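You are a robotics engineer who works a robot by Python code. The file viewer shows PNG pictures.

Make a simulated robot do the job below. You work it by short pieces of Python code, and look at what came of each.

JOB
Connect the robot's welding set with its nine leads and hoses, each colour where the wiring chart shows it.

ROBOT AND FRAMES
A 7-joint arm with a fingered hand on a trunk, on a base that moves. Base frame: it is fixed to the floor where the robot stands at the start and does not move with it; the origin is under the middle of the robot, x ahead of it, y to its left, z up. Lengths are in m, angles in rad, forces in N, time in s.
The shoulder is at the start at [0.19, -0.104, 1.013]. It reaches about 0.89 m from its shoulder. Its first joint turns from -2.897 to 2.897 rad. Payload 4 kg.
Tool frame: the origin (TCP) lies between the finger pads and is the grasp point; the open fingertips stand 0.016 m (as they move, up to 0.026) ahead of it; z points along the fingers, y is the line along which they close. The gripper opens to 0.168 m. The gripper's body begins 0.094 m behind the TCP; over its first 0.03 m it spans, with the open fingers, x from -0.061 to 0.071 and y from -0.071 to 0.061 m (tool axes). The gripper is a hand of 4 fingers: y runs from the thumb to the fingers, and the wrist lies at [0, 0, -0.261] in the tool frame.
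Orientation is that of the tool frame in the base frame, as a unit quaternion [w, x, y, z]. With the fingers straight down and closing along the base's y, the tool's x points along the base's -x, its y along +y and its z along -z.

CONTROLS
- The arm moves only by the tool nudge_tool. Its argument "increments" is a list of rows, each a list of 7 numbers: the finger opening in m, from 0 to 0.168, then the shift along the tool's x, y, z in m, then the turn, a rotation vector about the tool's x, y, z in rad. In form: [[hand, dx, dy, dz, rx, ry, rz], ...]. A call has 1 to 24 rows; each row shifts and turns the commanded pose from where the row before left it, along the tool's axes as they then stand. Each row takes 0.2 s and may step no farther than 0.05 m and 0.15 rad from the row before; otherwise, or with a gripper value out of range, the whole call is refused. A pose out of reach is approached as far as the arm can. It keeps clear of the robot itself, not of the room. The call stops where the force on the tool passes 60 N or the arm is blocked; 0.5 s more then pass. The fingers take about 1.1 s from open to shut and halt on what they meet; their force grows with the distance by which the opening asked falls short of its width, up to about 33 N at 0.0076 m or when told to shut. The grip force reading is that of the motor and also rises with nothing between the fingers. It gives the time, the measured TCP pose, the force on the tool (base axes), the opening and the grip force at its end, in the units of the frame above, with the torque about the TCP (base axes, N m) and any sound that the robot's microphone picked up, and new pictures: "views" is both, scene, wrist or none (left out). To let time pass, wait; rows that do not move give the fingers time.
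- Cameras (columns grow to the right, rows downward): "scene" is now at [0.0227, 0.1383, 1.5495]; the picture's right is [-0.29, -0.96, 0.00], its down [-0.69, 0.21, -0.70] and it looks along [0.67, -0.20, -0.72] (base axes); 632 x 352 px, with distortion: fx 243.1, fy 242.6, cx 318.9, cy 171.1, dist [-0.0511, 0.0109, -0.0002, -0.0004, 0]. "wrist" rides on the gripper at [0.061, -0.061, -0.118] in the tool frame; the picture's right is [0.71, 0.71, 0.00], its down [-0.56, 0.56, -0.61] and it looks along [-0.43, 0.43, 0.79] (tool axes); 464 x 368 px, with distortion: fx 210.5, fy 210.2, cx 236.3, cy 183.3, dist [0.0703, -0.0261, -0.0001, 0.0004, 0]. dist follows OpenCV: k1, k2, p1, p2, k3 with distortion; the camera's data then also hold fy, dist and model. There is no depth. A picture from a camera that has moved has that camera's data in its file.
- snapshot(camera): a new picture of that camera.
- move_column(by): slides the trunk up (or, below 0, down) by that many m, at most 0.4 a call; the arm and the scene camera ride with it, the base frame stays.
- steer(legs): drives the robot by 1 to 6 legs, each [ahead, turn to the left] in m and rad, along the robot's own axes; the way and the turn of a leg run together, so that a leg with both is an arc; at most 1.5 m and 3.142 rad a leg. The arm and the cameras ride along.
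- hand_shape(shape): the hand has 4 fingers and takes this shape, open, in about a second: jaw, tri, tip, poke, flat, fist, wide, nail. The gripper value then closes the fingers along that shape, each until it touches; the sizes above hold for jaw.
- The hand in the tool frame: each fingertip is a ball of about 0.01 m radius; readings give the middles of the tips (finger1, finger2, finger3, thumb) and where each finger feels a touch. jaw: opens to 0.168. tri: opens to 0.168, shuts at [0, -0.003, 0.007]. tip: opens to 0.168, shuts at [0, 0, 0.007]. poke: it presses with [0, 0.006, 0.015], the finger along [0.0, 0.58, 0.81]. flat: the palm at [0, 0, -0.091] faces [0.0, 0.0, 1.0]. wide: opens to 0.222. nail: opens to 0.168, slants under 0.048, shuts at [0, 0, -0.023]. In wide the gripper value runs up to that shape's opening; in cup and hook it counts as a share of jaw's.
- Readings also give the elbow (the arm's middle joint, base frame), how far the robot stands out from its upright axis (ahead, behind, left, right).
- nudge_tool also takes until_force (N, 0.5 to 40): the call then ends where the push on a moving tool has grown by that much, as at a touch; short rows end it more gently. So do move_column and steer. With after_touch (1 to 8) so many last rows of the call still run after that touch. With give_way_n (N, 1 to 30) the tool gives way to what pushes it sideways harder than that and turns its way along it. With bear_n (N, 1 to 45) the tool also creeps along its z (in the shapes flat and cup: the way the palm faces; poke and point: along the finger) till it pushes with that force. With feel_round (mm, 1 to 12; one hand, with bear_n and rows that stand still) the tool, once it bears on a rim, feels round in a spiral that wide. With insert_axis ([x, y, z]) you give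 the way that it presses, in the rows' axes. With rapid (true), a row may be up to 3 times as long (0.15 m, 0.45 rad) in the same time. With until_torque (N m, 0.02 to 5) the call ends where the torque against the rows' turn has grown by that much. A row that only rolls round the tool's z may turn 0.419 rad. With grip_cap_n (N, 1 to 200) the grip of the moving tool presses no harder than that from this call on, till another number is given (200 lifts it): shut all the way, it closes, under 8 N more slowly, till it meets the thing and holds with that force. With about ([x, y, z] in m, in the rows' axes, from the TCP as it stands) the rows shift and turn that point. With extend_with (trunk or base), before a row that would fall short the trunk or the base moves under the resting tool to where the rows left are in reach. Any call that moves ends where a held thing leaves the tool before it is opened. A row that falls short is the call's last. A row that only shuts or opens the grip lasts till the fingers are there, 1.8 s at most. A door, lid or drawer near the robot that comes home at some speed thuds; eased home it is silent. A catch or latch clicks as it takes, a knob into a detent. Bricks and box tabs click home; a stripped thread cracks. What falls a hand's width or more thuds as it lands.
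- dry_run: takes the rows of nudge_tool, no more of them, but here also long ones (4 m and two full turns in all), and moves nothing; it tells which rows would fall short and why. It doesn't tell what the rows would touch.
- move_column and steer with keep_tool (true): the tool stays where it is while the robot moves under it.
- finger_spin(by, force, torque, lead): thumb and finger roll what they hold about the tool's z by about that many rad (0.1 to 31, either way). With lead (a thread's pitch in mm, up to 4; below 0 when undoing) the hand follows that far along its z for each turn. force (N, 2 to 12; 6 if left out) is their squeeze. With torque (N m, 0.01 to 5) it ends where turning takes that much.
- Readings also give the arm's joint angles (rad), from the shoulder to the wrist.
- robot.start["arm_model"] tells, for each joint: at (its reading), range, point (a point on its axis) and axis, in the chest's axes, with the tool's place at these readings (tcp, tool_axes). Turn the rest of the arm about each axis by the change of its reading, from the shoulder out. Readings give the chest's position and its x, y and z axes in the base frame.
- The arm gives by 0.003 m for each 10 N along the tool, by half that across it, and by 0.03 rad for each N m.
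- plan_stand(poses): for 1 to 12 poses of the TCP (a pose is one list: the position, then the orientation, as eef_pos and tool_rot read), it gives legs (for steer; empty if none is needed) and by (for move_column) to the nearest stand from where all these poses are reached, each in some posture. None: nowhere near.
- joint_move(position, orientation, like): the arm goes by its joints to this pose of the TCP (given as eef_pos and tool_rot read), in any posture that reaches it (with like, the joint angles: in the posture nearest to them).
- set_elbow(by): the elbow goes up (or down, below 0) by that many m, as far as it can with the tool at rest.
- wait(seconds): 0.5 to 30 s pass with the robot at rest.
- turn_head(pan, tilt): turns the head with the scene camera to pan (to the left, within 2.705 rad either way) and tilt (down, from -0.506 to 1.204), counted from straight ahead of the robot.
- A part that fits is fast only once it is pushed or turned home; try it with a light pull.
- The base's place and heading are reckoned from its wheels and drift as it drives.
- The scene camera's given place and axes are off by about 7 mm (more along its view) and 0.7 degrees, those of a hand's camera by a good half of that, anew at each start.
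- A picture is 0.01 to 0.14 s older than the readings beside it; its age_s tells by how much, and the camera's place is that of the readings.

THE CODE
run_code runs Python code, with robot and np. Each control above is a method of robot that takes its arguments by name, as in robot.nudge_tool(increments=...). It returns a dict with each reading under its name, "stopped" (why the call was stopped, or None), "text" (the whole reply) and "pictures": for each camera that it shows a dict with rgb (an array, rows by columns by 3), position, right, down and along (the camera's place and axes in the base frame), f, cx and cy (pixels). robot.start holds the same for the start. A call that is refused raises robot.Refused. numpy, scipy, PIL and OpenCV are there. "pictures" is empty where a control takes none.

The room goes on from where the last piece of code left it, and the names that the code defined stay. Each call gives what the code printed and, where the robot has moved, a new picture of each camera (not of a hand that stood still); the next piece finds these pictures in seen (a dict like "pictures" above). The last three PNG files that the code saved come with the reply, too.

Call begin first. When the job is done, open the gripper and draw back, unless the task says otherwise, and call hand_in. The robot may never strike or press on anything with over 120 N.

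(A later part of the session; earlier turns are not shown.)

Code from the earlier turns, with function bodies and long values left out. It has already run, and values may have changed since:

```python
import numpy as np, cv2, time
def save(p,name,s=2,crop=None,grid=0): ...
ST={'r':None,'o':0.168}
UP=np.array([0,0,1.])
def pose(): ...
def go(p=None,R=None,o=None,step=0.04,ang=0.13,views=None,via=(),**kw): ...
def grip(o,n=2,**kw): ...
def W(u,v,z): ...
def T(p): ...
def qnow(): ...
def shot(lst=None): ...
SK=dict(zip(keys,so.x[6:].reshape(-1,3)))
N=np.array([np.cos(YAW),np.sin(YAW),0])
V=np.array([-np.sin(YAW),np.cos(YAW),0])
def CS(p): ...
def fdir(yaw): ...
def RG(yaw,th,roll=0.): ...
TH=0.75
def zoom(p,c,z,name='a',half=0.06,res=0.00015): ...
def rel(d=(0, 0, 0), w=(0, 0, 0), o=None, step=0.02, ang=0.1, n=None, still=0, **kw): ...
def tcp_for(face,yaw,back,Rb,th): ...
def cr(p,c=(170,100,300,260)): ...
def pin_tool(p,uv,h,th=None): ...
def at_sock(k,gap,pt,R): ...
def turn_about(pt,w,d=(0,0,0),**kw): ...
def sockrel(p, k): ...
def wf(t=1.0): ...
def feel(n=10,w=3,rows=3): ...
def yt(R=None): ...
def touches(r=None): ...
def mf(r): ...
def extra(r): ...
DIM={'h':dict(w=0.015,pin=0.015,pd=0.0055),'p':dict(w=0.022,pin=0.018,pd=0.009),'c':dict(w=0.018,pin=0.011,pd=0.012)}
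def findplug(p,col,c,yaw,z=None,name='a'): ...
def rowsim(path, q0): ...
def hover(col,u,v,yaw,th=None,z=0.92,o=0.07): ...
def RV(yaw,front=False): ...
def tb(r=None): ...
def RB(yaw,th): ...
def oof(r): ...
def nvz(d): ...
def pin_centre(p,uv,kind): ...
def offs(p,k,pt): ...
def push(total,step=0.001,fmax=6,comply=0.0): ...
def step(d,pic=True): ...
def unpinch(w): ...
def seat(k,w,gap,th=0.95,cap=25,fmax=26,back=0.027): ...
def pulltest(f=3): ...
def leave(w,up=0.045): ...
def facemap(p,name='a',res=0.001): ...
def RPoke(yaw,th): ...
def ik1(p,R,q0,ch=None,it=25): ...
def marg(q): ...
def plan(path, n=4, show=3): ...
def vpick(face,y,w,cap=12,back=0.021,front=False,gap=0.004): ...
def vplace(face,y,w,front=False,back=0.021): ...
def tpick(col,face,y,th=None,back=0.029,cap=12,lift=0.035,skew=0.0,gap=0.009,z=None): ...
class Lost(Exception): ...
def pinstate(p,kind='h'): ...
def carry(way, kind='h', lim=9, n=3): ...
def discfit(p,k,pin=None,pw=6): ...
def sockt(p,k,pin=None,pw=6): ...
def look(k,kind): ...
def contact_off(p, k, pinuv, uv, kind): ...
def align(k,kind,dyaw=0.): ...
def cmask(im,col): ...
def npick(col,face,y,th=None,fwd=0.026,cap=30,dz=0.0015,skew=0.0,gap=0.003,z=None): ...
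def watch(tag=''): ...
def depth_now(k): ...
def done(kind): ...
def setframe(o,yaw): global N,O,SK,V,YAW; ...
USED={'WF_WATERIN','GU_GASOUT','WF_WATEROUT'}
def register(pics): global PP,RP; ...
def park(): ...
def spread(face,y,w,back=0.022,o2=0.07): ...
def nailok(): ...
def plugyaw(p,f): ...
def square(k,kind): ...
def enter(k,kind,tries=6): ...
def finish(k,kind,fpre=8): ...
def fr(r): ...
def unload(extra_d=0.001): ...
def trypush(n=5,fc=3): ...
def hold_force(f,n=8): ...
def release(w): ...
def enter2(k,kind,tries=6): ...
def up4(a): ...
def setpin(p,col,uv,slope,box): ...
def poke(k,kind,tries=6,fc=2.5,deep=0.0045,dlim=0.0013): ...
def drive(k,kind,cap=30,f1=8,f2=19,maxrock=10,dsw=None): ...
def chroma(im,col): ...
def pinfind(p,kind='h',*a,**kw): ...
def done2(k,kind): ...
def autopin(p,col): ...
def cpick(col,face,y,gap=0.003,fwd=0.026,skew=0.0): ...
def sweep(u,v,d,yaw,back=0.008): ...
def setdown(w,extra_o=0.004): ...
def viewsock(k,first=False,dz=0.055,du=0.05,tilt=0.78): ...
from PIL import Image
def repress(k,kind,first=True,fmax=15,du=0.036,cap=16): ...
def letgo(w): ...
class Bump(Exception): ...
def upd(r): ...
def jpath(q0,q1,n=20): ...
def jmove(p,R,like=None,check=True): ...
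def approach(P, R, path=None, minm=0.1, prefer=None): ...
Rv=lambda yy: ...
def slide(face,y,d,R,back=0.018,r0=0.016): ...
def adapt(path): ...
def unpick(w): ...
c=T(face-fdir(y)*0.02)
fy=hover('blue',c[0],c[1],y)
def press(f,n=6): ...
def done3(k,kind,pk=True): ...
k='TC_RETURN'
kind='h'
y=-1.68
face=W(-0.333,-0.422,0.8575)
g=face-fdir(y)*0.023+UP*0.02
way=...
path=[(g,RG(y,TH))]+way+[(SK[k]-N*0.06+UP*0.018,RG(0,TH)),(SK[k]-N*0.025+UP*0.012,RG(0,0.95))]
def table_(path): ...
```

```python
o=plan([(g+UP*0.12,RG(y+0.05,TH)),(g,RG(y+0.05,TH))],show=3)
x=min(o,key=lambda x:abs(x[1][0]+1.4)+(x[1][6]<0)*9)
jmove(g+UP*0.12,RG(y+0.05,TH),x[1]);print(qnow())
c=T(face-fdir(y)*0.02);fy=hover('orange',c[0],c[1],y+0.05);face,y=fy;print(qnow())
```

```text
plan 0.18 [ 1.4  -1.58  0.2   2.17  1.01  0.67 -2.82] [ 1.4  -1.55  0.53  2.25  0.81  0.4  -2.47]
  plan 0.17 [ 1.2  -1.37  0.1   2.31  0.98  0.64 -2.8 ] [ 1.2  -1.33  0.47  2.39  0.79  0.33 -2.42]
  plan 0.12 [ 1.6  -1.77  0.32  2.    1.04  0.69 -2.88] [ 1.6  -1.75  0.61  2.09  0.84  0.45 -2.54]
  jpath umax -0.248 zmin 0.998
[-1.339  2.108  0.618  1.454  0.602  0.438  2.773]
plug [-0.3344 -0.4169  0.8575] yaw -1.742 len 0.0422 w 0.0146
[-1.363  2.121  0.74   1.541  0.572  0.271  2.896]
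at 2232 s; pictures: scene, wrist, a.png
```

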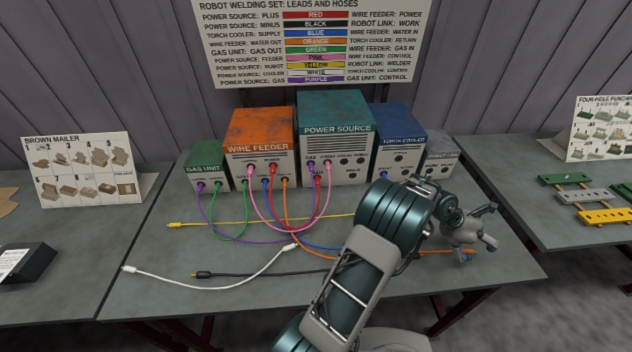

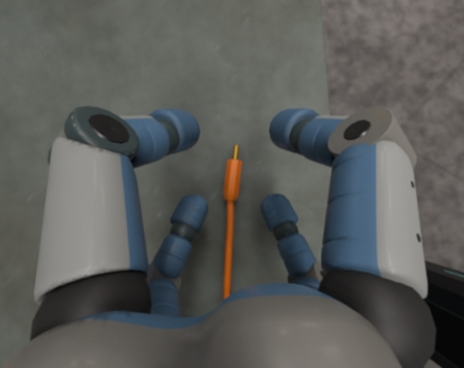

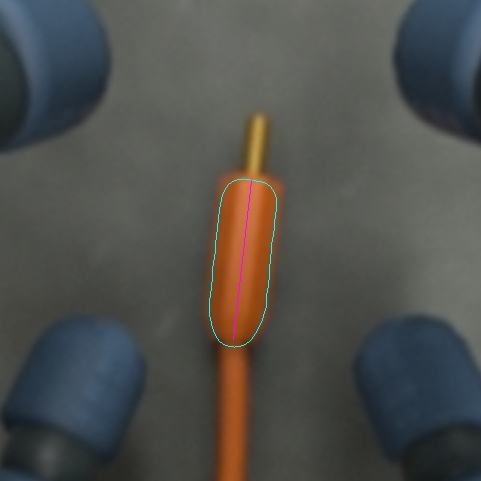

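```python
ST['guard']=True
p=npick('orange',face,y,fwd=0.0225,cap=30,dz=0.001,skew=0.06);print(qnow(),yt())
grip(0.0,1,grip_cap_n=16);p0=watch('table')
rel(UP*0.012,step=0.004,still=3);p1=watch('lift');print(ST['h'])
save(np.hstack([cr(x,(180,110,290,230)) for x in (p0,p1)]),'a',4)
```

```text
plug [-0.3353 -0.4183  0.8575] yaw -1.743 len 0.0435 w 0.0143
  T [-0.3289 -0.3962  0.8778] F [0.4177 0.1597 0.6   ] o 0.0304 gf 0.1 r [0.0241, 0.0234, 0.0244, 0.0253] touch [None, [-0.0062, 0.026, 0.017], [-0.0255, 0.006, 0.0172], None] [] stopped in row 9: the force on the tool changed by as much a
  T [-0.3277 -0.3958  0.8796] F [0.001 0.01  0.32 ] o 0.0084 gf 30.3 r [0.0085, 0.0169, 0.0154, 0.0066] touch [None, [-0.0045, 0.0175, 0.0142], [-0.0138, 0.0047, 0.0136], None] [] 
[-1.3    2.063  0.848  1.513  0.579  0.222  2.976] (-1.676264510089428, 0.7444952558623884, -0.005321617624291017)
   table [-0.3277 -0.3956  0.8797] pin [235.7 132.3] r [0.0171, 0.0154] [[-0.0057, 0.0161, 0.0128], [-0.0152, 0.0053, 0.0133]] 15.8
   lift [-0.3293 -0.397   0.8916] pin [235.5 131.9] r [0.0164, 0.0154] [[-0.0058, 0.0162, 0.0139], [-0.0137, 0.0047, 0.0134]] 15.7
-0.02210000000000012
at 2246 s; pictures: scene, wrist, a.png
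```

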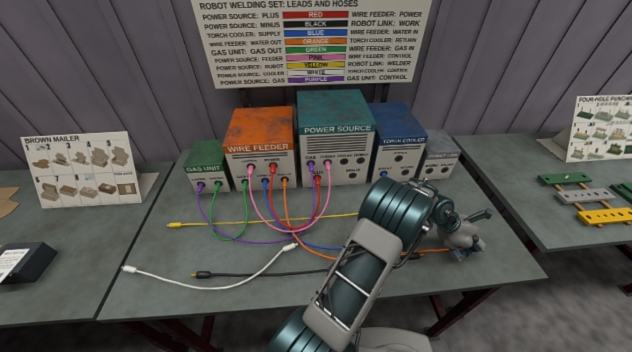

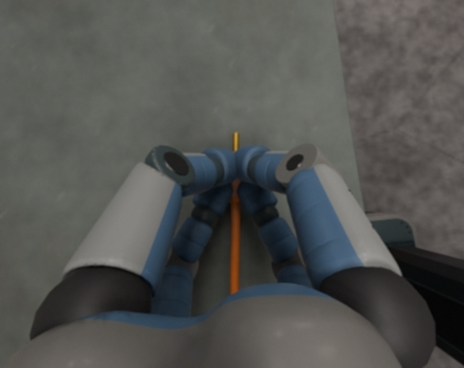

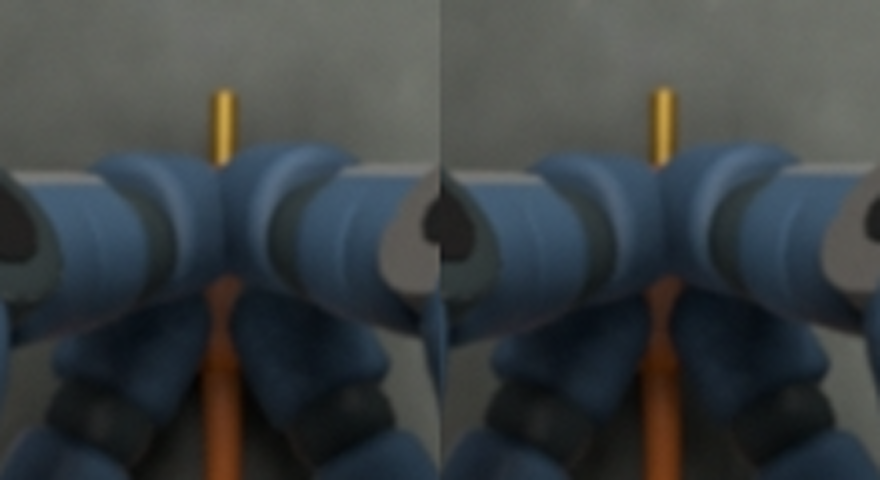

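```python
ST['h']=-0.0205
pt=pin_centre(p1,pinfind(p1)[0],kind);print(pt)
R1=RG(0,0.75);P=at_sock(k,0.022,pt,R1);print(T(P))
p=carry(way+[(P,R1)],kind,lim=5);print(qnow())
save(p,'b',4,crop=(160,60,310,230))
```

```text
[ 0.0117 -0.01    0.0424]
[-0.0623 -0.2986  0.9272]
   at [-0.3007 -0.3985  0.895 ] -1.45 pin [235.7 131.8] r [0.0164, 0.0154] [-0.3 -0.4 -0.6] q7 2.789
   at [-0.2598 -0.3919  0.8972] -1.22 pin [236.  131.6] r [0.0164, 0.0154] [-0.   0.1 -0.1] q7 2.615
   at [-0.2203 -0.385   0.8979] -1.0 pin [236.1 131.8] r [0.0164, 0.0154] [-0.4  0.2 -0.4] q7 2.428
   at [-0.1791 -0.3645  0.9053] -0.75 pin [236.3 131.8] r [0.0164, 0.0154] [ 0.   0.1 -0.1] q7 2.225
   at [-0.1418 -0.3444  0.9089] -0.5 pin [236.5 131.7] r [0.0164, 0.0154] [-0.1  0.2 -0.1] q7 2.047
   at [-0.0895 -0.3112  0.9199] -0.15 pin [236.7 131.3] r [0.0164, 0.0154] [-0.5 -0.1 -0.5] q7 1.873
   at [-0.0616 -0.2982  0.928 ] -0.0 pin [237.1 131.2] r [0.0168, 0.0154] [-0.2  0.2 -0.5] q7 1.834
[-0.841  1.847  0.887  1.246 -0.693  0.438  1.834]
at 2268 s; pictures: scene, wrist, b.png
```

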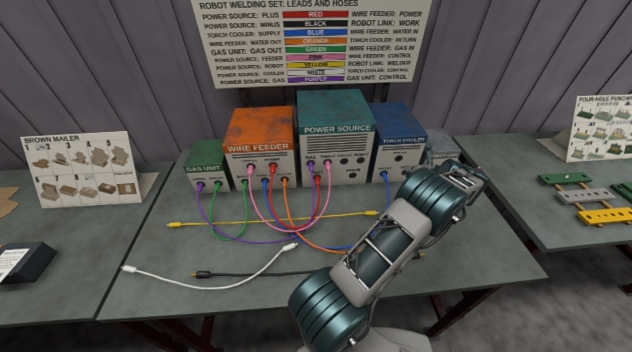

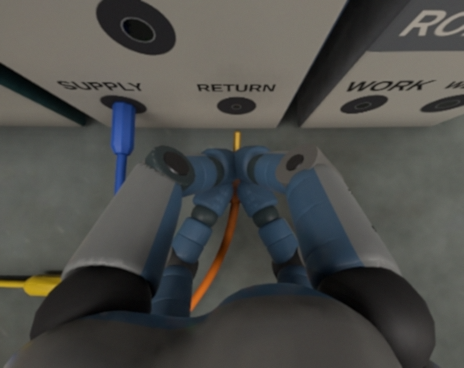

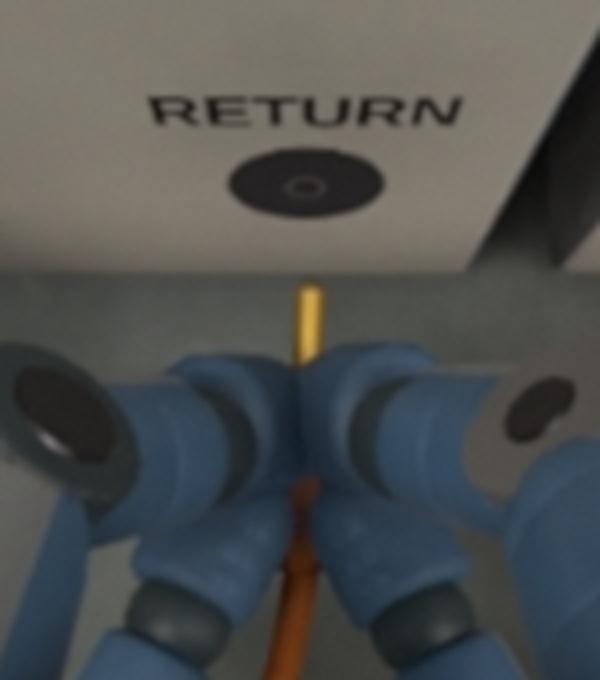

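```python
ST['guard']=False;ST['h']=-0.0195
square(k,kind)
ok=enter2(k,kind,6);print(ok,T(pose()[0]),ST['z0'],yt());tb()
```

```text
plug yaw -0.06
 far [ 0.0219  0.0007 -0.0011] 376 [237.3 131.1]
 near [ 0.0051 -0.     -0.0001] 339 [237.3 131. ] [-0.1076  0.1312 -0.23  ]
  [0.002  0.0001 0.0016] yaw -0.009
  try 0 moved 0.005 [-0.0384 -0.3006  0.9256] F [-4.5  0.8 -0.4] depth 0.0012 off [ 0.36 -2.69] pin-hole [ 0.51 -1.95] 342
  try 1 moved 0.002 [-0.0379 -0.301   0.9233] F [-2.9  0.4  0.3] depth 0.0014 off [-0.36 -1.17] pin-hole [-0.42 -1.38] 352
  try 2 moved 0.003 [-0.0397 -0.3008  0.9221] F [-2.6  0.4 -0.4] depth 0.0013 off [ 0.57 -0.46] pin-hole [ 0.76 -0.99] 307
  try 3 moved 0.003 [-0.0384 -0.3     0.9206] F [-2.7 -0.2 -0.5] depth 0.0019 off [ 0.29 -0.29] pin-hole [ 0.43 -0.96] 345
  try 4 moved 0.003 [-0.0382 -0.301   0.9238] F [-4.3  0.3 -0.7] depth 0.0014 off [-0.2  -1.63] pin-hole [-0.19 -1.57] 351
  try 5 moved 0.004 [-0.0387 -0.3003  0.9214] F [-4.   0.9 -0.5] depth 0.0017 off [-0.09 -0.73] pin-hole [-0.07 -1.17] 360
False [-0.0394 -0.3007  0.9213] 0.9241 (0.06109567872172939, 0.752005192882261, 0.00044696346170694414)
  T [-0.0394 -0.3007  0.9213] F [-0.2488  0.0246 -0.17  ] o 0.0079 gf 16.0 r [0.0107, 0.0173, 0.0154, 0.0057] touch [None, [-0.0055, 0.016, 0.0143], [-0.0137, 0.005, 0.0143], None] []
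at 2316 s; pictures: scene, wrist, a.png
```

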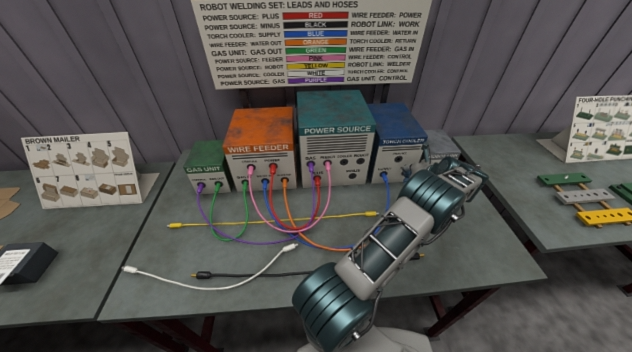

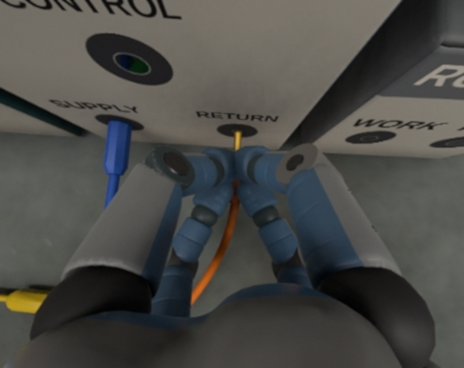

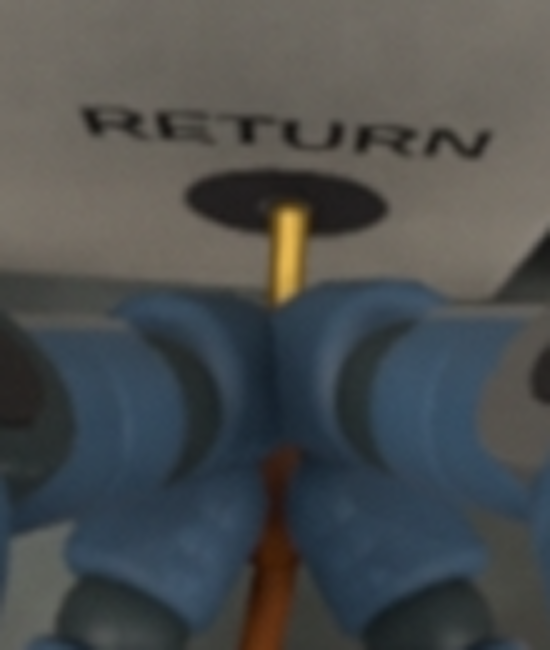

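```python
ST['edge']=0.6
rel(-UP*0.0004+V*0.0002,still=2)
ok=poke(k,kind,6);print(ok,T(pose()[0]),yt());tb()
save(shot(),'a',5,crop=(180,90,290,220))
```

```text
try 0 moved 0.003 [-0.0388 -0.3008  0.9207] F [-5.   1.1 -1. ] depth 0.0017 off [-0.03 -0.68] pin-hole [-0.01 -1.01] 363
  try 1 moved 0.003 [-0.038  -0.2999  0.9208] F [-4.3  0.6 -1.5] depth 0.0018 off [ 0.15 -0.57] pin-hole [ 0.22 -0.95] 360
  try 2 moved 0.003 [-0.0384 -0.2991  0.9202] F [-2.6 -0.4 -0.6] depth 0.0021 off [-0.21 -0.45] pin-hole [-0.23 -0.94] 352
  try 3 moved 0.005 [-0.0354 -0.2989  0.9183] F [-4.1  0.1 -0.9] depth 0.0046 off [-0.06 -1.08] pin-hole [-0.03 -1.17] 352
True [-0.0354 -0.2989  0.9183] (0.06391545393405648, 0.7479955842600461, -0.0010235775832079888)
  T [-0.0354 -0.2989  0.9183] F [-4.7812  0.9348 -0.72  ] o 0.0079 gf 16.8 r [0.0107, 0.0157, 0.0154, 0.0057] touch [None, [-0.0047, 0.0159, 0.0146], [-0.0142, 0.0052, 0.0132], None] []
at 2343 s; pictures: scene, wrist, a.png
```

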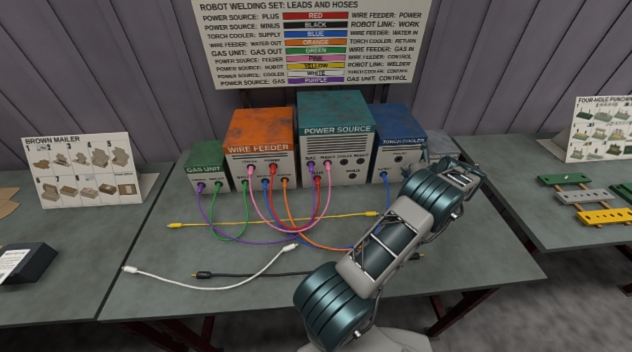

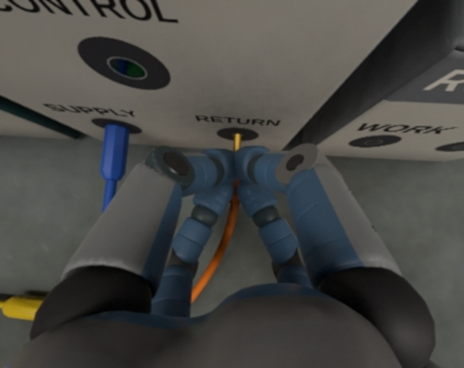

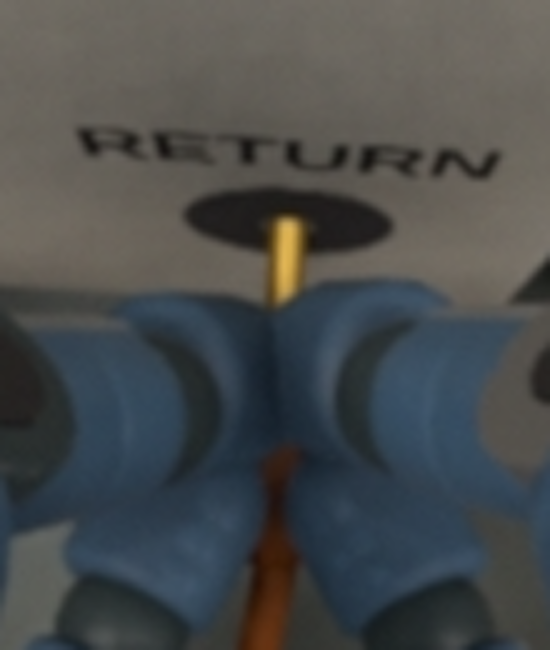

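```python
ST['pt']=ST['pt']+pose()[1].T@(UP*0.006-N*0.0016)
turn_about(ST['pt']-pose()[1].T@N*0.002,V*0.10,ang=0.02);r=rel(UP*0.001,still=3);print(fr(r),depth_now(k),yt());d0=depth_now(k)
for i in range(9):
    r=push(0.0015,step=0.0015,fmax=8,comply=1.0);dep=depth_now(k);print(round(dep,4),[round(float(np.hypot(*x[:2])),4) for x in r['fingertips'][1:3]])
    if extra(r) or dep>0.0095 or r['stopped'] or T(r['eef_pos'])[0]>-0.026: break
    if fr(r)[0]<-6:
        if dep>0.008: break
        r=rel(UP*0.0012,still=2)
        if fr(r)[0]<-8: break
p=shot();save(p,'a',5,crop=(180,90,290,220))
```

```text
[-2.1  0.  -0.8] 0.0038970217474389064 (0.0712597774357293, 0.6529912876065513, -0.006790221125581491)
    [-0.0325 -0.2994  0.9225] [-3.4  0.9 -0.6] o 0.0079 16.2 [] 
0.0044 [0.0157, 0.0154]
    [-0.0314 -0.3001  0.923 ] [-4.8  0.7 -0.5] o 0.0079 16.1 [] 
0.005 [0.0157, 0.0154]
    [-0.0285 -0.301   0.9235] [-5.1  0.6 -0.1] o 0.0079 16.1 [] 
0.0072 [0.0157, 0.0154]
    [-0.0285 -0.2999  0.9217] [-5.7  0.3  0.8] o 0.0079 15.9 [] 
0.0076 [0.0157, 0.0154]
    [-0.0269 -0.2994  0.9236] [-4.9  0.6  0.8] o 0.0085 16.4 [] 
0.0103 [0.0157, 0.0154]
at 2362 s; pictures: scene, wrist, a.png
```

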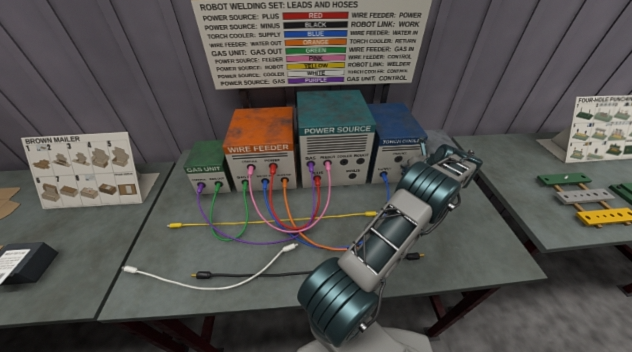

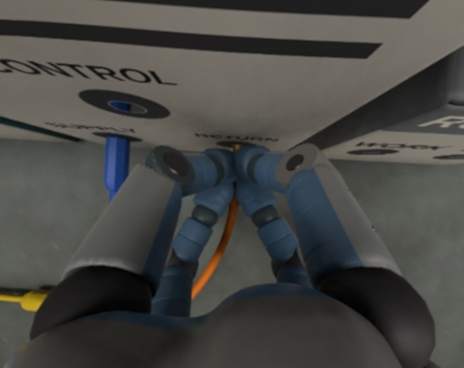

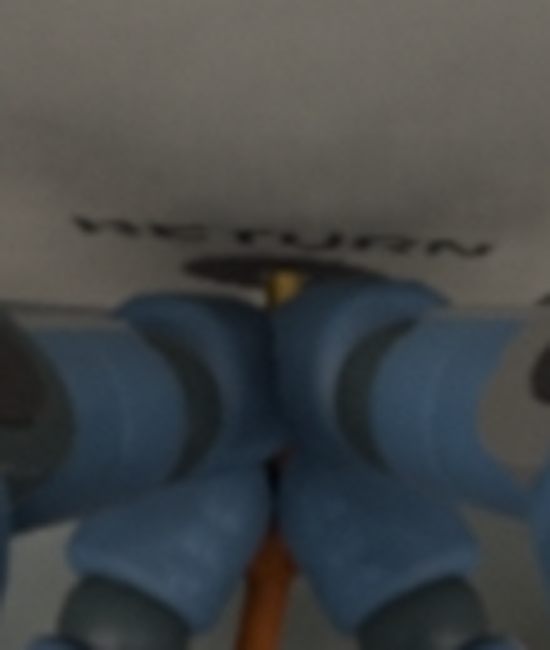

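```python
r=grip(0.0,2,grip_cap_n=2.5);print(fr(r))
r=rel(-N*0.003,o=oof(0.02),n=1,still=2);print(fr(r))
r=rel(-N*0.005,o=oof(0.025),n=2,still=1);print(fr(r))
r=rel(-N*0.007,o=oof(0.030),n=2,still=2,grip_cap_n=200);print(fr(r))
p=shot()
pa,pb=seat(k,0.015,0.006)
save(np.hstack([cr(x,(180,100,290,230)) for x in (p,pa,pb)]),'b',4)
```

```text
[-2.5 -0.3  0.5]
[ 0.1 -0.2  2.2]
[0.  0.9 0.1]
[ 0.  -0.1  0.5]
adj [ 0.0027 -0.0007 -0.0065] 278
  T [-0.0384 -0.2993  0.909 ] F [ 0.0635  0.1344 -0.29  ] o 0.0404 gf 0.1 r [0.0299, 0.0287, 0.0295, 0.0299] touch [None, None, None, None] [] 
  T [-0.0373 -0.2996  0.9101] F [ 0.3952 -0.1697  0.53  ] o 0.0146 gf 25.0 r [0.0123, 0.0167, 0.018, 0.0131] touch [[0.0071, -0.0009, 0.0092], [-0.0014, 0.0111, 0.0045], [-0.0112, 0.0004, 0.0033], [0.0012, -0.0073, 0.0084]] [] 
    [-0.0371 -0.3     0.91  ] [-1.2  0.3  3.1] o 0.0144 24.8 [] 
    [-0.0359 -0.3001  0.91  ] [-3.5 -0.1  2.5] o 0.0144 25.0 [] 
    [-0.035  -0.2996  0.9111] [-6.8  0.4  2.3] o 0.0144 25.0 [] 
    [-0.0353 -0.3001  0.9104] [-8.4  0.6  1.9] o 0.0144 25.5 [] 
    [-0.0346 -0.3015  0.9111] [-10.7   0.9   2.2] o 0.0144 24.8 [] 
    [-0.0332 -0.2999  0.9115] [-12.8   0.5   2. ] o 0.014 24.9 [] 
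    [-0.0299 -0.2998  0.9119] [-10.1   0.1   1.6] o 0.0139 24.9 ['heard: snap'] 
    [-0.0297 -0.3003  0.9114] [-10.9   0.3   1.3] o 0.014 25.0 [] 
  T [-0.0297 -0.3003  0.9114] F [-10.8771   0.261    1.11  ] o 0.014 gf 25.0 r [0.0122, 0.0167, 0.0167, 0.013] touch [[0.0072, -0.0006, 0.0085], [-0.0017, 0.0106, 0.0036], [-0.0125, 0.0009, 0.0043], [-0.0002, -0.0064, 0.0084]] []
at 2383 s; pictures: scene, wrist, b.png
```

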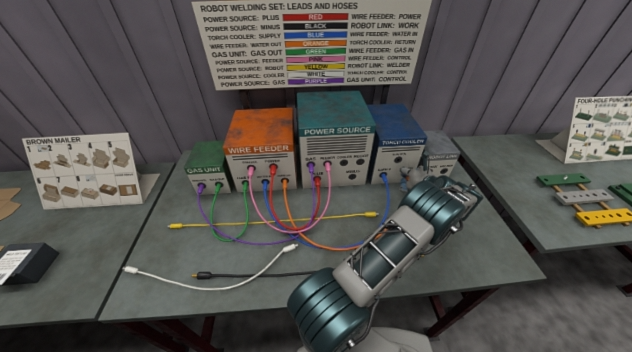

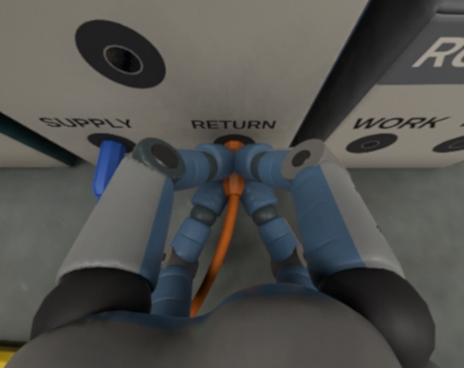

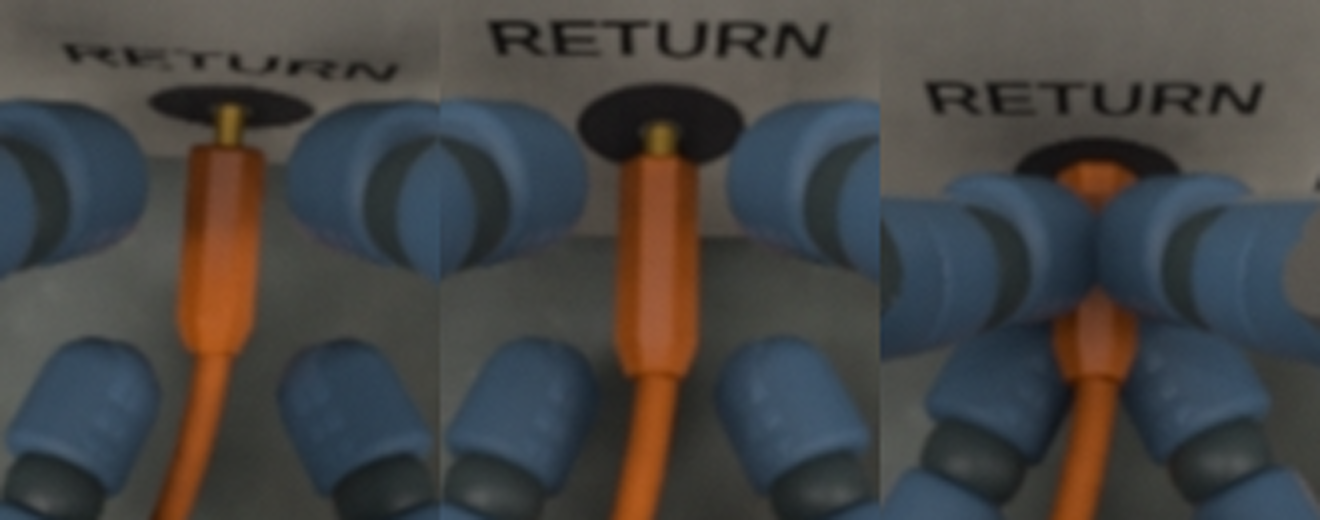

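```python
s=done3(k,kind)
```

```text
press [-15.1   2.1   1.2] [-0.0295 -0.3007  0.9114] []
   pull [-0.0298 -0.3006  0.9114] [-6.5  0.   1.1] []
   pull [-0.0299 -0.2993  0.9129] [ 1.2 -2.1 -0.9] []
   pull [-0.0299 -0.2993  0.9129] [ 2.1 -1.8 -0. ] []
   pull [-0.03   -0.2992  0.9128] [ 4.3 -1.9  0.2] []
  press [-9.2  0.9  0.2] [-0.0295 -0.2997  0.9133] []
  soft [-3.3 -0.9  0.3] 3.5
  rel [-0.  -0.1  0.2] 0.1
  rel [-0.1  0.6  0.6]
  rel [ 0.2 -0.5  0.3]
  T [-0.0466 -0.2986  0.9478] F [ 0.0995 -0.0098  0.8   ] o 0.0405 gf 0.0 r [0.0308, 0.0312, 0.0317, 0.03] touch [None, None, None, None] [] 
  jpath umax -0.157 zmin 1.131
at 2414 s; pictures: scene, wrist, a.png, map.png
```

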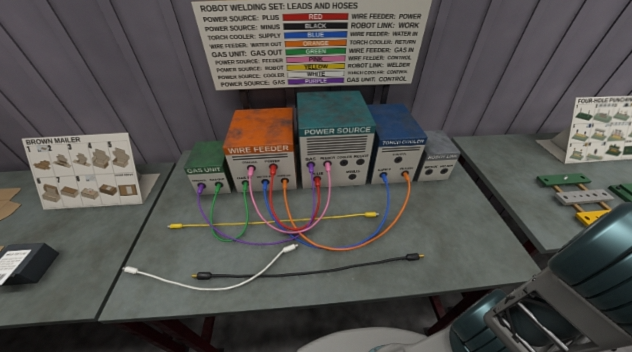

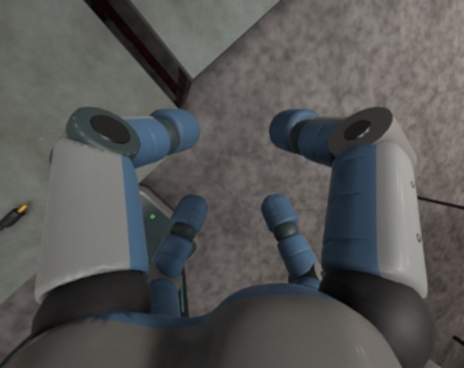

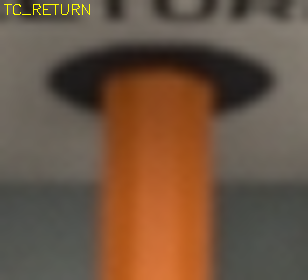

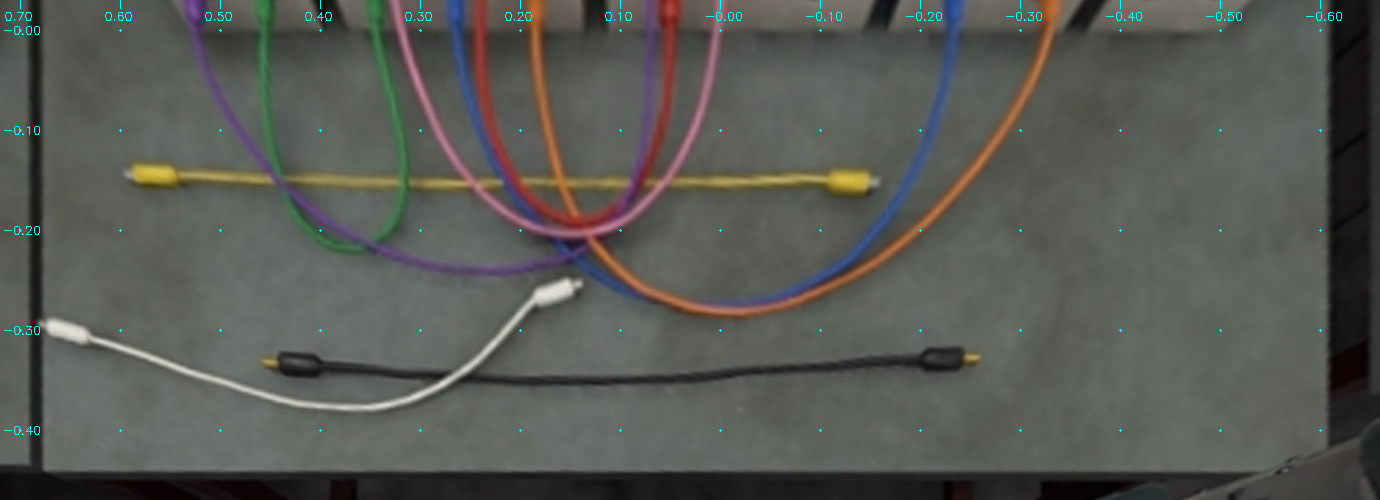

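```python
y=-1.2;face=W(-0.255,0.143,0.859)
g=face-fdir(y)*0.02;g[2]=0.94
path=[(g,RV(y)),(g-UP*0.07,RV(y)),(W(-0.40,0.12,0.92),RV(-1.7)),(W(-0.40,0.115,0.867),RV(-1.7))]
approach(g+UP*0.12-N*0.04,RV(y),path)
go(g,o=0.07);rel(still=2)
p=shot();save(p,'b',2)
fy=findplug(p,'white',face-fdir(y)*0.02,y,z=0.859);print(fy and (T(fy[0]),fy[1]))
```

```text
posture 0.35 [ 0.8  -1.77  0.29  1.48  0.    1.37  1.38] [ 0.8  -1.95  0.3   2.22  0.    0.62  2.06]
  jpath umax -0.155 zmin 1.06
plug [-0.2553  0.1441  0.859 ] yaw -1.241 len 0.0463 w 0.0173
(array([-0.2553,  0.1441,  0.859 ]), -1.2405673006750386)
at 2419 s; pictures: scene, wrist, b.png, a.png
```

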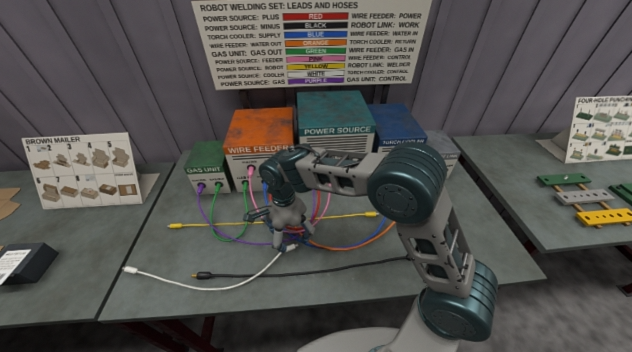

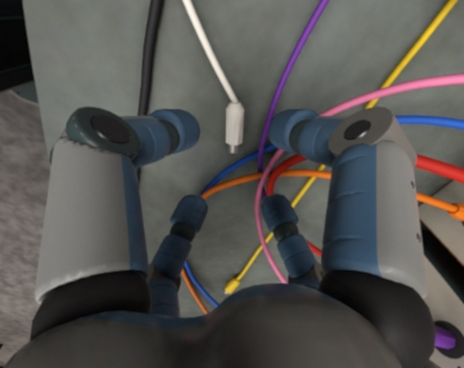

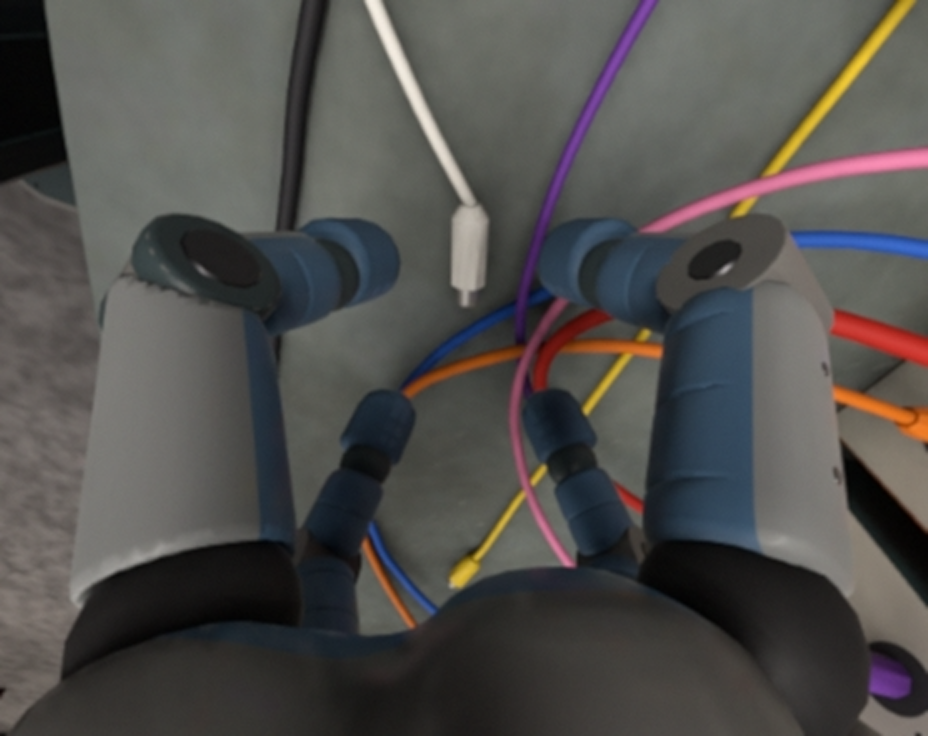

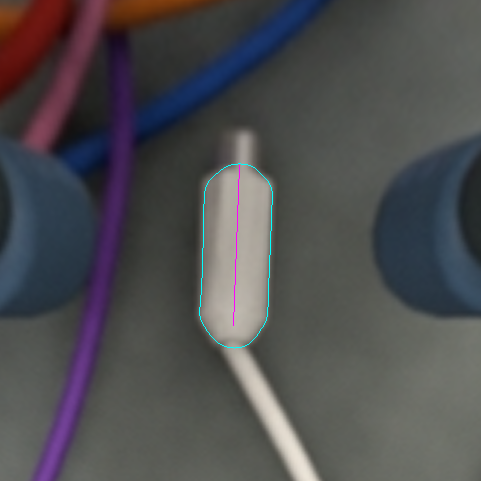

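```python
face,y=fy;ST['guard']=True
vpick(face,y,0.018,cap=13,back=0.023,gap=0.002)
for P_,yy in [(W(-0.30,0.15,0.92),-1.45),(W(-0.385,0.125,0.92),-1.62),(W(-0.395,0.118,0.90),-1.62)]:
    r=go(P_,RV(yy),step=0.015,until_force=3);tb()
setdown(0.018)
s=park()
```

```text
T [-0.2641  0.1644  0.8681] F [ 0.0602 -0.4079  1.5   ] o 0.0338 gf 0.0 r [0.0261, 0.0267, 0.0257, 0.0258] touch [None, None, None, None] [] stopped in row 9: the force on the tool changed by as much a
  T [-0.264   0.1645  0.8676] F [ 0.3933 -0.1896  1.57  ] o 0.0234 gf 13.1 r [0.0203, 0.0177, 0.0163, 0.0206] touch [[0.017, -0.0038, 0.0074], [-0.0024, 0.0139, 0.0048], [-0.0135, 0.0023, 0.0047], [0.0053, -0.0158, 0.0062]] [] 
  T [-0.2645  0.1646  0.896 ] F [ 0.3182  0.1695 -0.6   ] o 0.0234 gf 13.7 r [0.0203, 0.0177, 0.0163, 0.0199] touch [[0.017, -0.0045, 0.0058], [-0.0018, 0.0138, 0.0054], [-0.0137, 0.002, 0.0055], [0.0048, -0.0163, 0.0057]] [] 
  T [-0.2991  0.1511  0.9217] F [ 0.3981 -0.0393 -0.8   ] o 0.0234 gf 13.0 r [0.0203, 0.0177, 0.0163, 0.0199] touch [[0.0174, -0.0058, 0.0059], [-0.0017, 0.0142, 0.0053], [-0.0137, 0.0024, 0.0052], [0.006, -0.0154, 0.0052]] [] 
  T [-0.3845  0.1245  0.9206] F [ 0.3587 -0.4374 -0.1   ] o 0.0234 gf 13.3 r [0.0203, 0.0177, 0.0163, 0.0199] touch [[0.017, -0.0049, 0.0065], [-0.0021, 0.0144, 0.005], [-0.0136, 0.0024, 0.0051], [0.0046, -0.0159, 0.0063]] [] 
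  T [-0.3944  0.117   0.8995] F [ 0.3784 -0.2384 -0.2   ] o 0.0234 gf 12.7 r [0.0203, 0.0177, 0.0163, 0.0199] touch [[0.0167, -0.0052, 0.0061], [-0.0024, 0.0135, 0.0042], [-0.0146, 0.0027, 0.0044], [0.0052, -0.016, 0.0062]] [] 
  T [-0.3935  0.1189  0.8662] F [-0.2985  0.0295  1.4   ] o 0.0235 gf 13.0 r [0.0203, 0.0177, 0.0163, 0.0199] touch [[0.017, -0.0031, 0.0065], [-0.0017, 0.0141, 0.0054], [-0.0146, 0.0025, 0.0055], [0.0049, -0.0166, 0.006]] [] stopped in row 11: the force on the tool changed by as much 
  jpath umax -0.208 zmin 1.13
at 2446 s; pictures: scene, wrist, map.png
```

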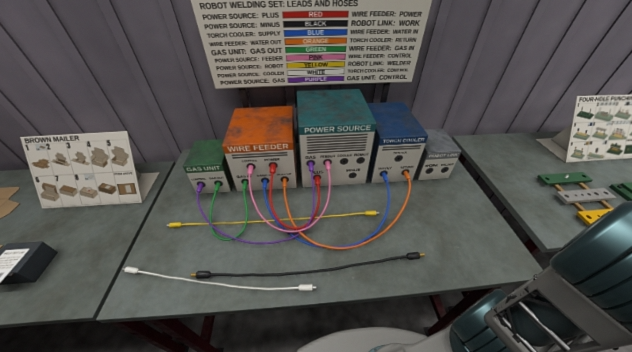

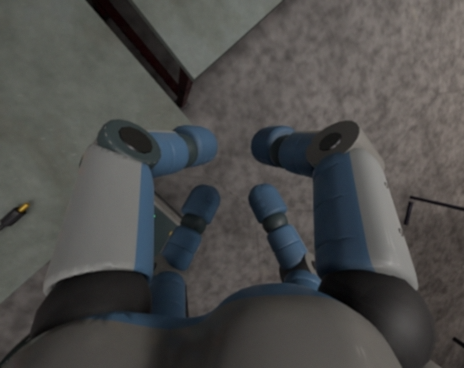

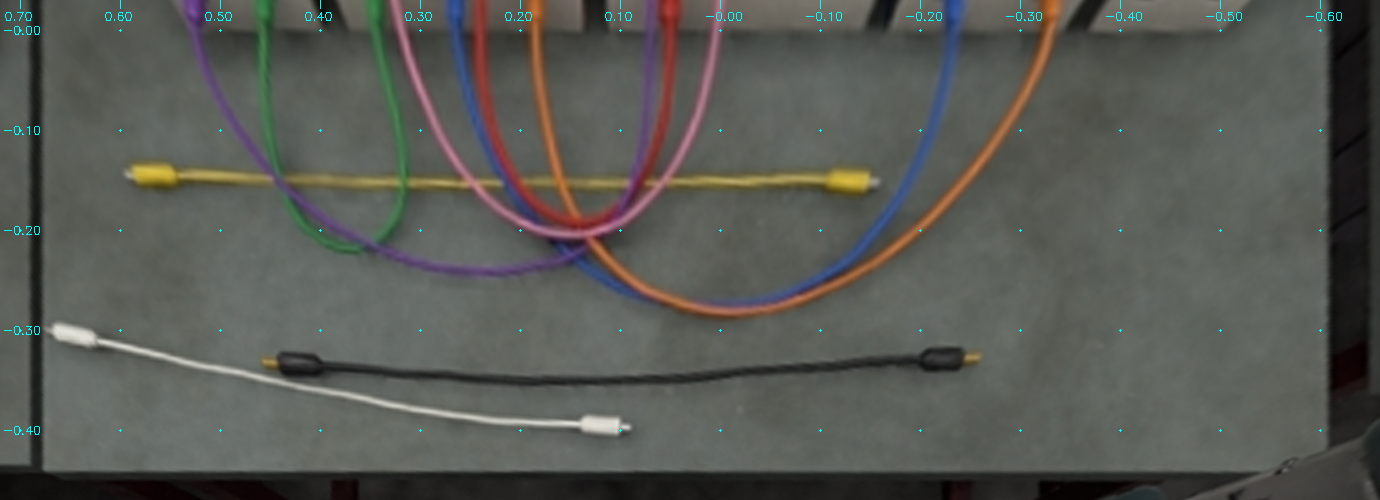

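```python
y=-1.55;face=W(-0.328,-0.243,0.861)
g=face-fdir(y)*0.028;g[2]=0.94
path=[(g,RV(y)),(g-UP*0.07,RV(y)),(W(-0.25,-0.41,0.92),RV(-1.3)),(W(-0.25,-0.41,0.867),RV(-1.3))]
approach(g+UP*0.12,RV(y),path)
go(g,o=0.07);rel(still=2)
p=shot()
fy=findplug(p,'black',face-fdir(y)*0.02,y,z=0.861);print(fy and (T(fy[0]),fy[1]))
if not fy: save(p,'a',2)
```

```text
posture 0.26 [ 1.4  -1.39 -0.13  1.95  0.    1.32  0.74] [ 1.4  -0.9   0.6   1.69  0.    0.85  0.01]
  jpath umax -0.308 zmin 1.06
no plug
None
at 2451 s; pictures: scene, wrist, a.png
```

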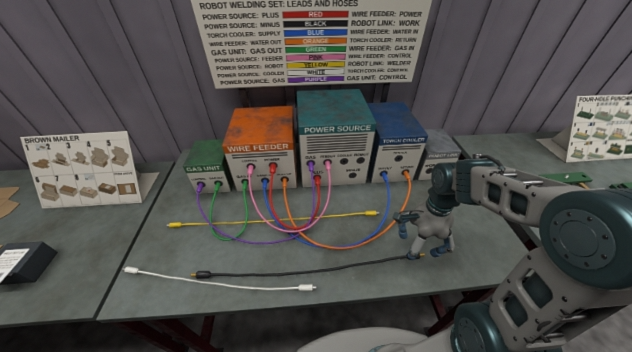

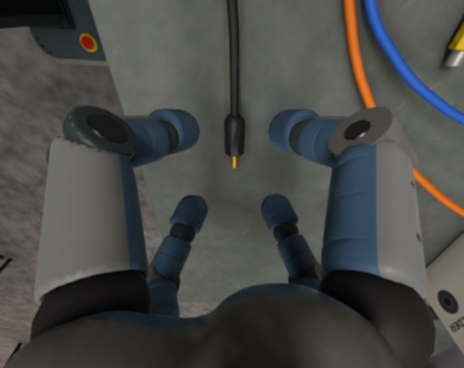

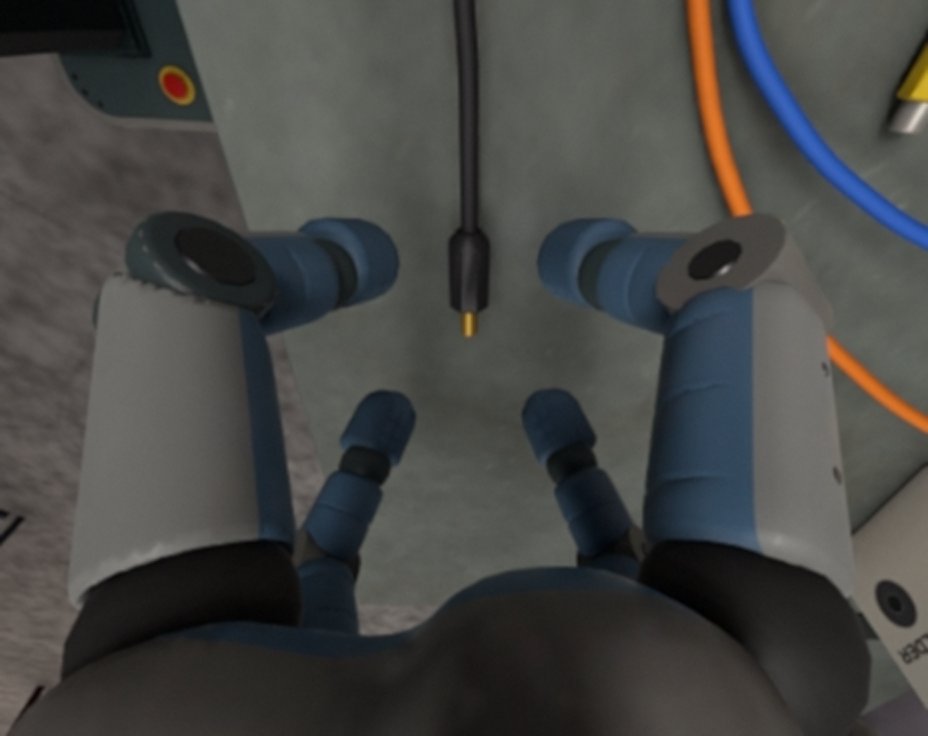

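```python
print(p['rgb'][135,216:254:2])
_cm_old=globals().get('_cm_old',cmask)
def cmask(im,col):
    if col!='black': return _cm_old(im,col)
    f=cv2.GaussianBlur(im.astype(np.float32),(0,0),1.5);g_=f.mean(2);H,W_=g_.shape
    tab=(f[...,1]-(f[...,0]+f[...,2])/2>1.5)&(f[...,2]-f[...,0]<4);ref=np.median(g_[H//4:3*H//4,W_//4:3*W_//4][tab[H//4:3*H//4,W_//4:3*W_//4]])
    m=((g_<0.62*ref)&(f[...,2]-f[...,0]<6)&(f[...,0]-f[...,2]<14)).astype(np.uint8)
    m=cv2.morphologyEx(m,cv2.MORPH_CLOSE,cv2.getStructuringElement(cv2.MORPH_ELLIPSE,(41,41)))
    return m
fy=findplug(p,'black',face-fdir(y)*0.02,y,z=0.861);print(fy and (T(fy[0]),fy[1]))
```

```text
[[70 70 67]
 [70 72 67]
 [70 71 68]
 [68 69 67]
 [47 47 46]
 [26 26 26]
 [31 29 31]
 [39 37 37]
 [59 57 57]
 [50 48 48]
 [38 36 37]
 [31 30 31]
 [25 24 25]
 [22 20 22]
 [38 38 37]
 [63 66 62]
 [68 69 66]
 [74 75 71]
 [79 81 75]]
plug [-0.3293 -0.2398  0.861 ] yaw -1.552 len 0.0455 w 0.0203
(array([-0.3293, -0.2398,  0.861 ]), -1.551780049649295)
at 2451 s; pictures: a.png
```

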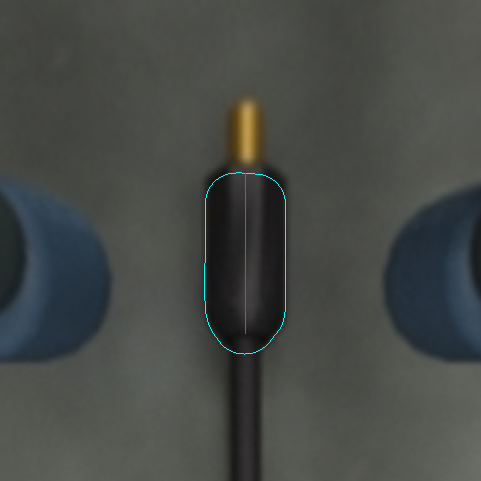

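```python
face,y=fy;ST['guard']=True
vpick(face,y,0.022,cap=14,back=0.0275,gap=0.002)
y2=-1.28
for P_,yy in [(W(-0.30,-0.32,0.905),-1.42),(W(-0.245,-0.415,0.905),y2)]:
    r=go(P_,RV(yy),step=0.015,ang=0.06,until_force=5);tb()
setdown(0.022)
fc=pose()[0]+fdir(y2)*0.0275;fc[2]=0.861
p=shot();fy=findplug(p,'black',fc-fdir(y2)*0.02,y2,z=0.861);print(fy and (T(fy[0]),fy[1]))
```

```text
T [-0.328  -0.2113  0.8681] F [-0.269   0.3281  0.4   ] o 0.0403 gf 0.1 r [0.0288, 0.029, 0.0284, 0.0284] touch [None, [0.0021, 0.0299, 0.0187], None, None] [] stopped in row 8: the force on the tool changed by as much a
  T [-0.3281 -0.2113  0.8676] F [ 0.0995 -0.0098  1.37  ] o 0.0263 gf 9.4 r [0.0167, 0.0235, 0.025, 0.019] touch [[0.0093, -0.0009, 0.0059], [-0.0052, 0.0177, 0.0066], [-0.0198, 0.0056, 0.0053], [0.0004, -0.012, 0.0059]] [] 
  T [-0.3279 -0.2105  0.8964] F [-1.2544  0.5259 -1.1   ] o 0.0262 gf 14.5 r [0.0169, 0.0235, 0.025, 0.0191] touch [[0.0096, -0.0015, 0.0057], [-0.0056, 0.0176, 0.0048], [-0.0201, 0.0043, 0.0054], [0.0011, -0.0117, 0.0057]] [] 
  T [-0.2987 -0.3197  0.9065] F [-0.6769  0.2679 -0.8   ] o 0.0262 gf 14.2 r [0.0169, 0.0235, 0.025, 0.0167] touch [[0.0087, -0.0015, 0.0053], [-0.0055, 0.0181, 0.0044], [-0.0198, 0.005, 0.0054], [0.001, -0.0105, 0.006]] [] 
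  T [-0.2448 -0.4144  0.9049] F [0.0295 0.2985 0.    ] o 0.0263 gf 13.9 r [0.0169, 0.0235, 0.025, 0.0167] touch [[0.0094, -0.0009, 0.0063], [-0.0051, 0.018, 0.0048], [-0.0198, 0.0043, 0.0067], [0.0014, -0.0113, 0.0056]] [] 
  T [-0.2457 -0.415   0.867 ] F [-0.7064 -0.0307  1.1   ] o 0.0263 gf 14.3 r [0.0169, 0.0235, 0.025, 0.0167] touch [[0.0094, -0.0013, 0.0065], [-0.0047, 0.0183, 0.0049], [-0.0202, 0.0042, 0.0055], [0.0011, -0.0116, 0.0058]] [] stopped in row 11: the force on the tool changed by as much 
plug [-0.2361 -0.4501  0.861 ] yaw -1.312 len 0.0482 w 0.0227
(array([-0.2361, -0.4501,  0.861 ]), -1.311536366608549)
at 2476 s; pictures: scene, wrist, a.png
```

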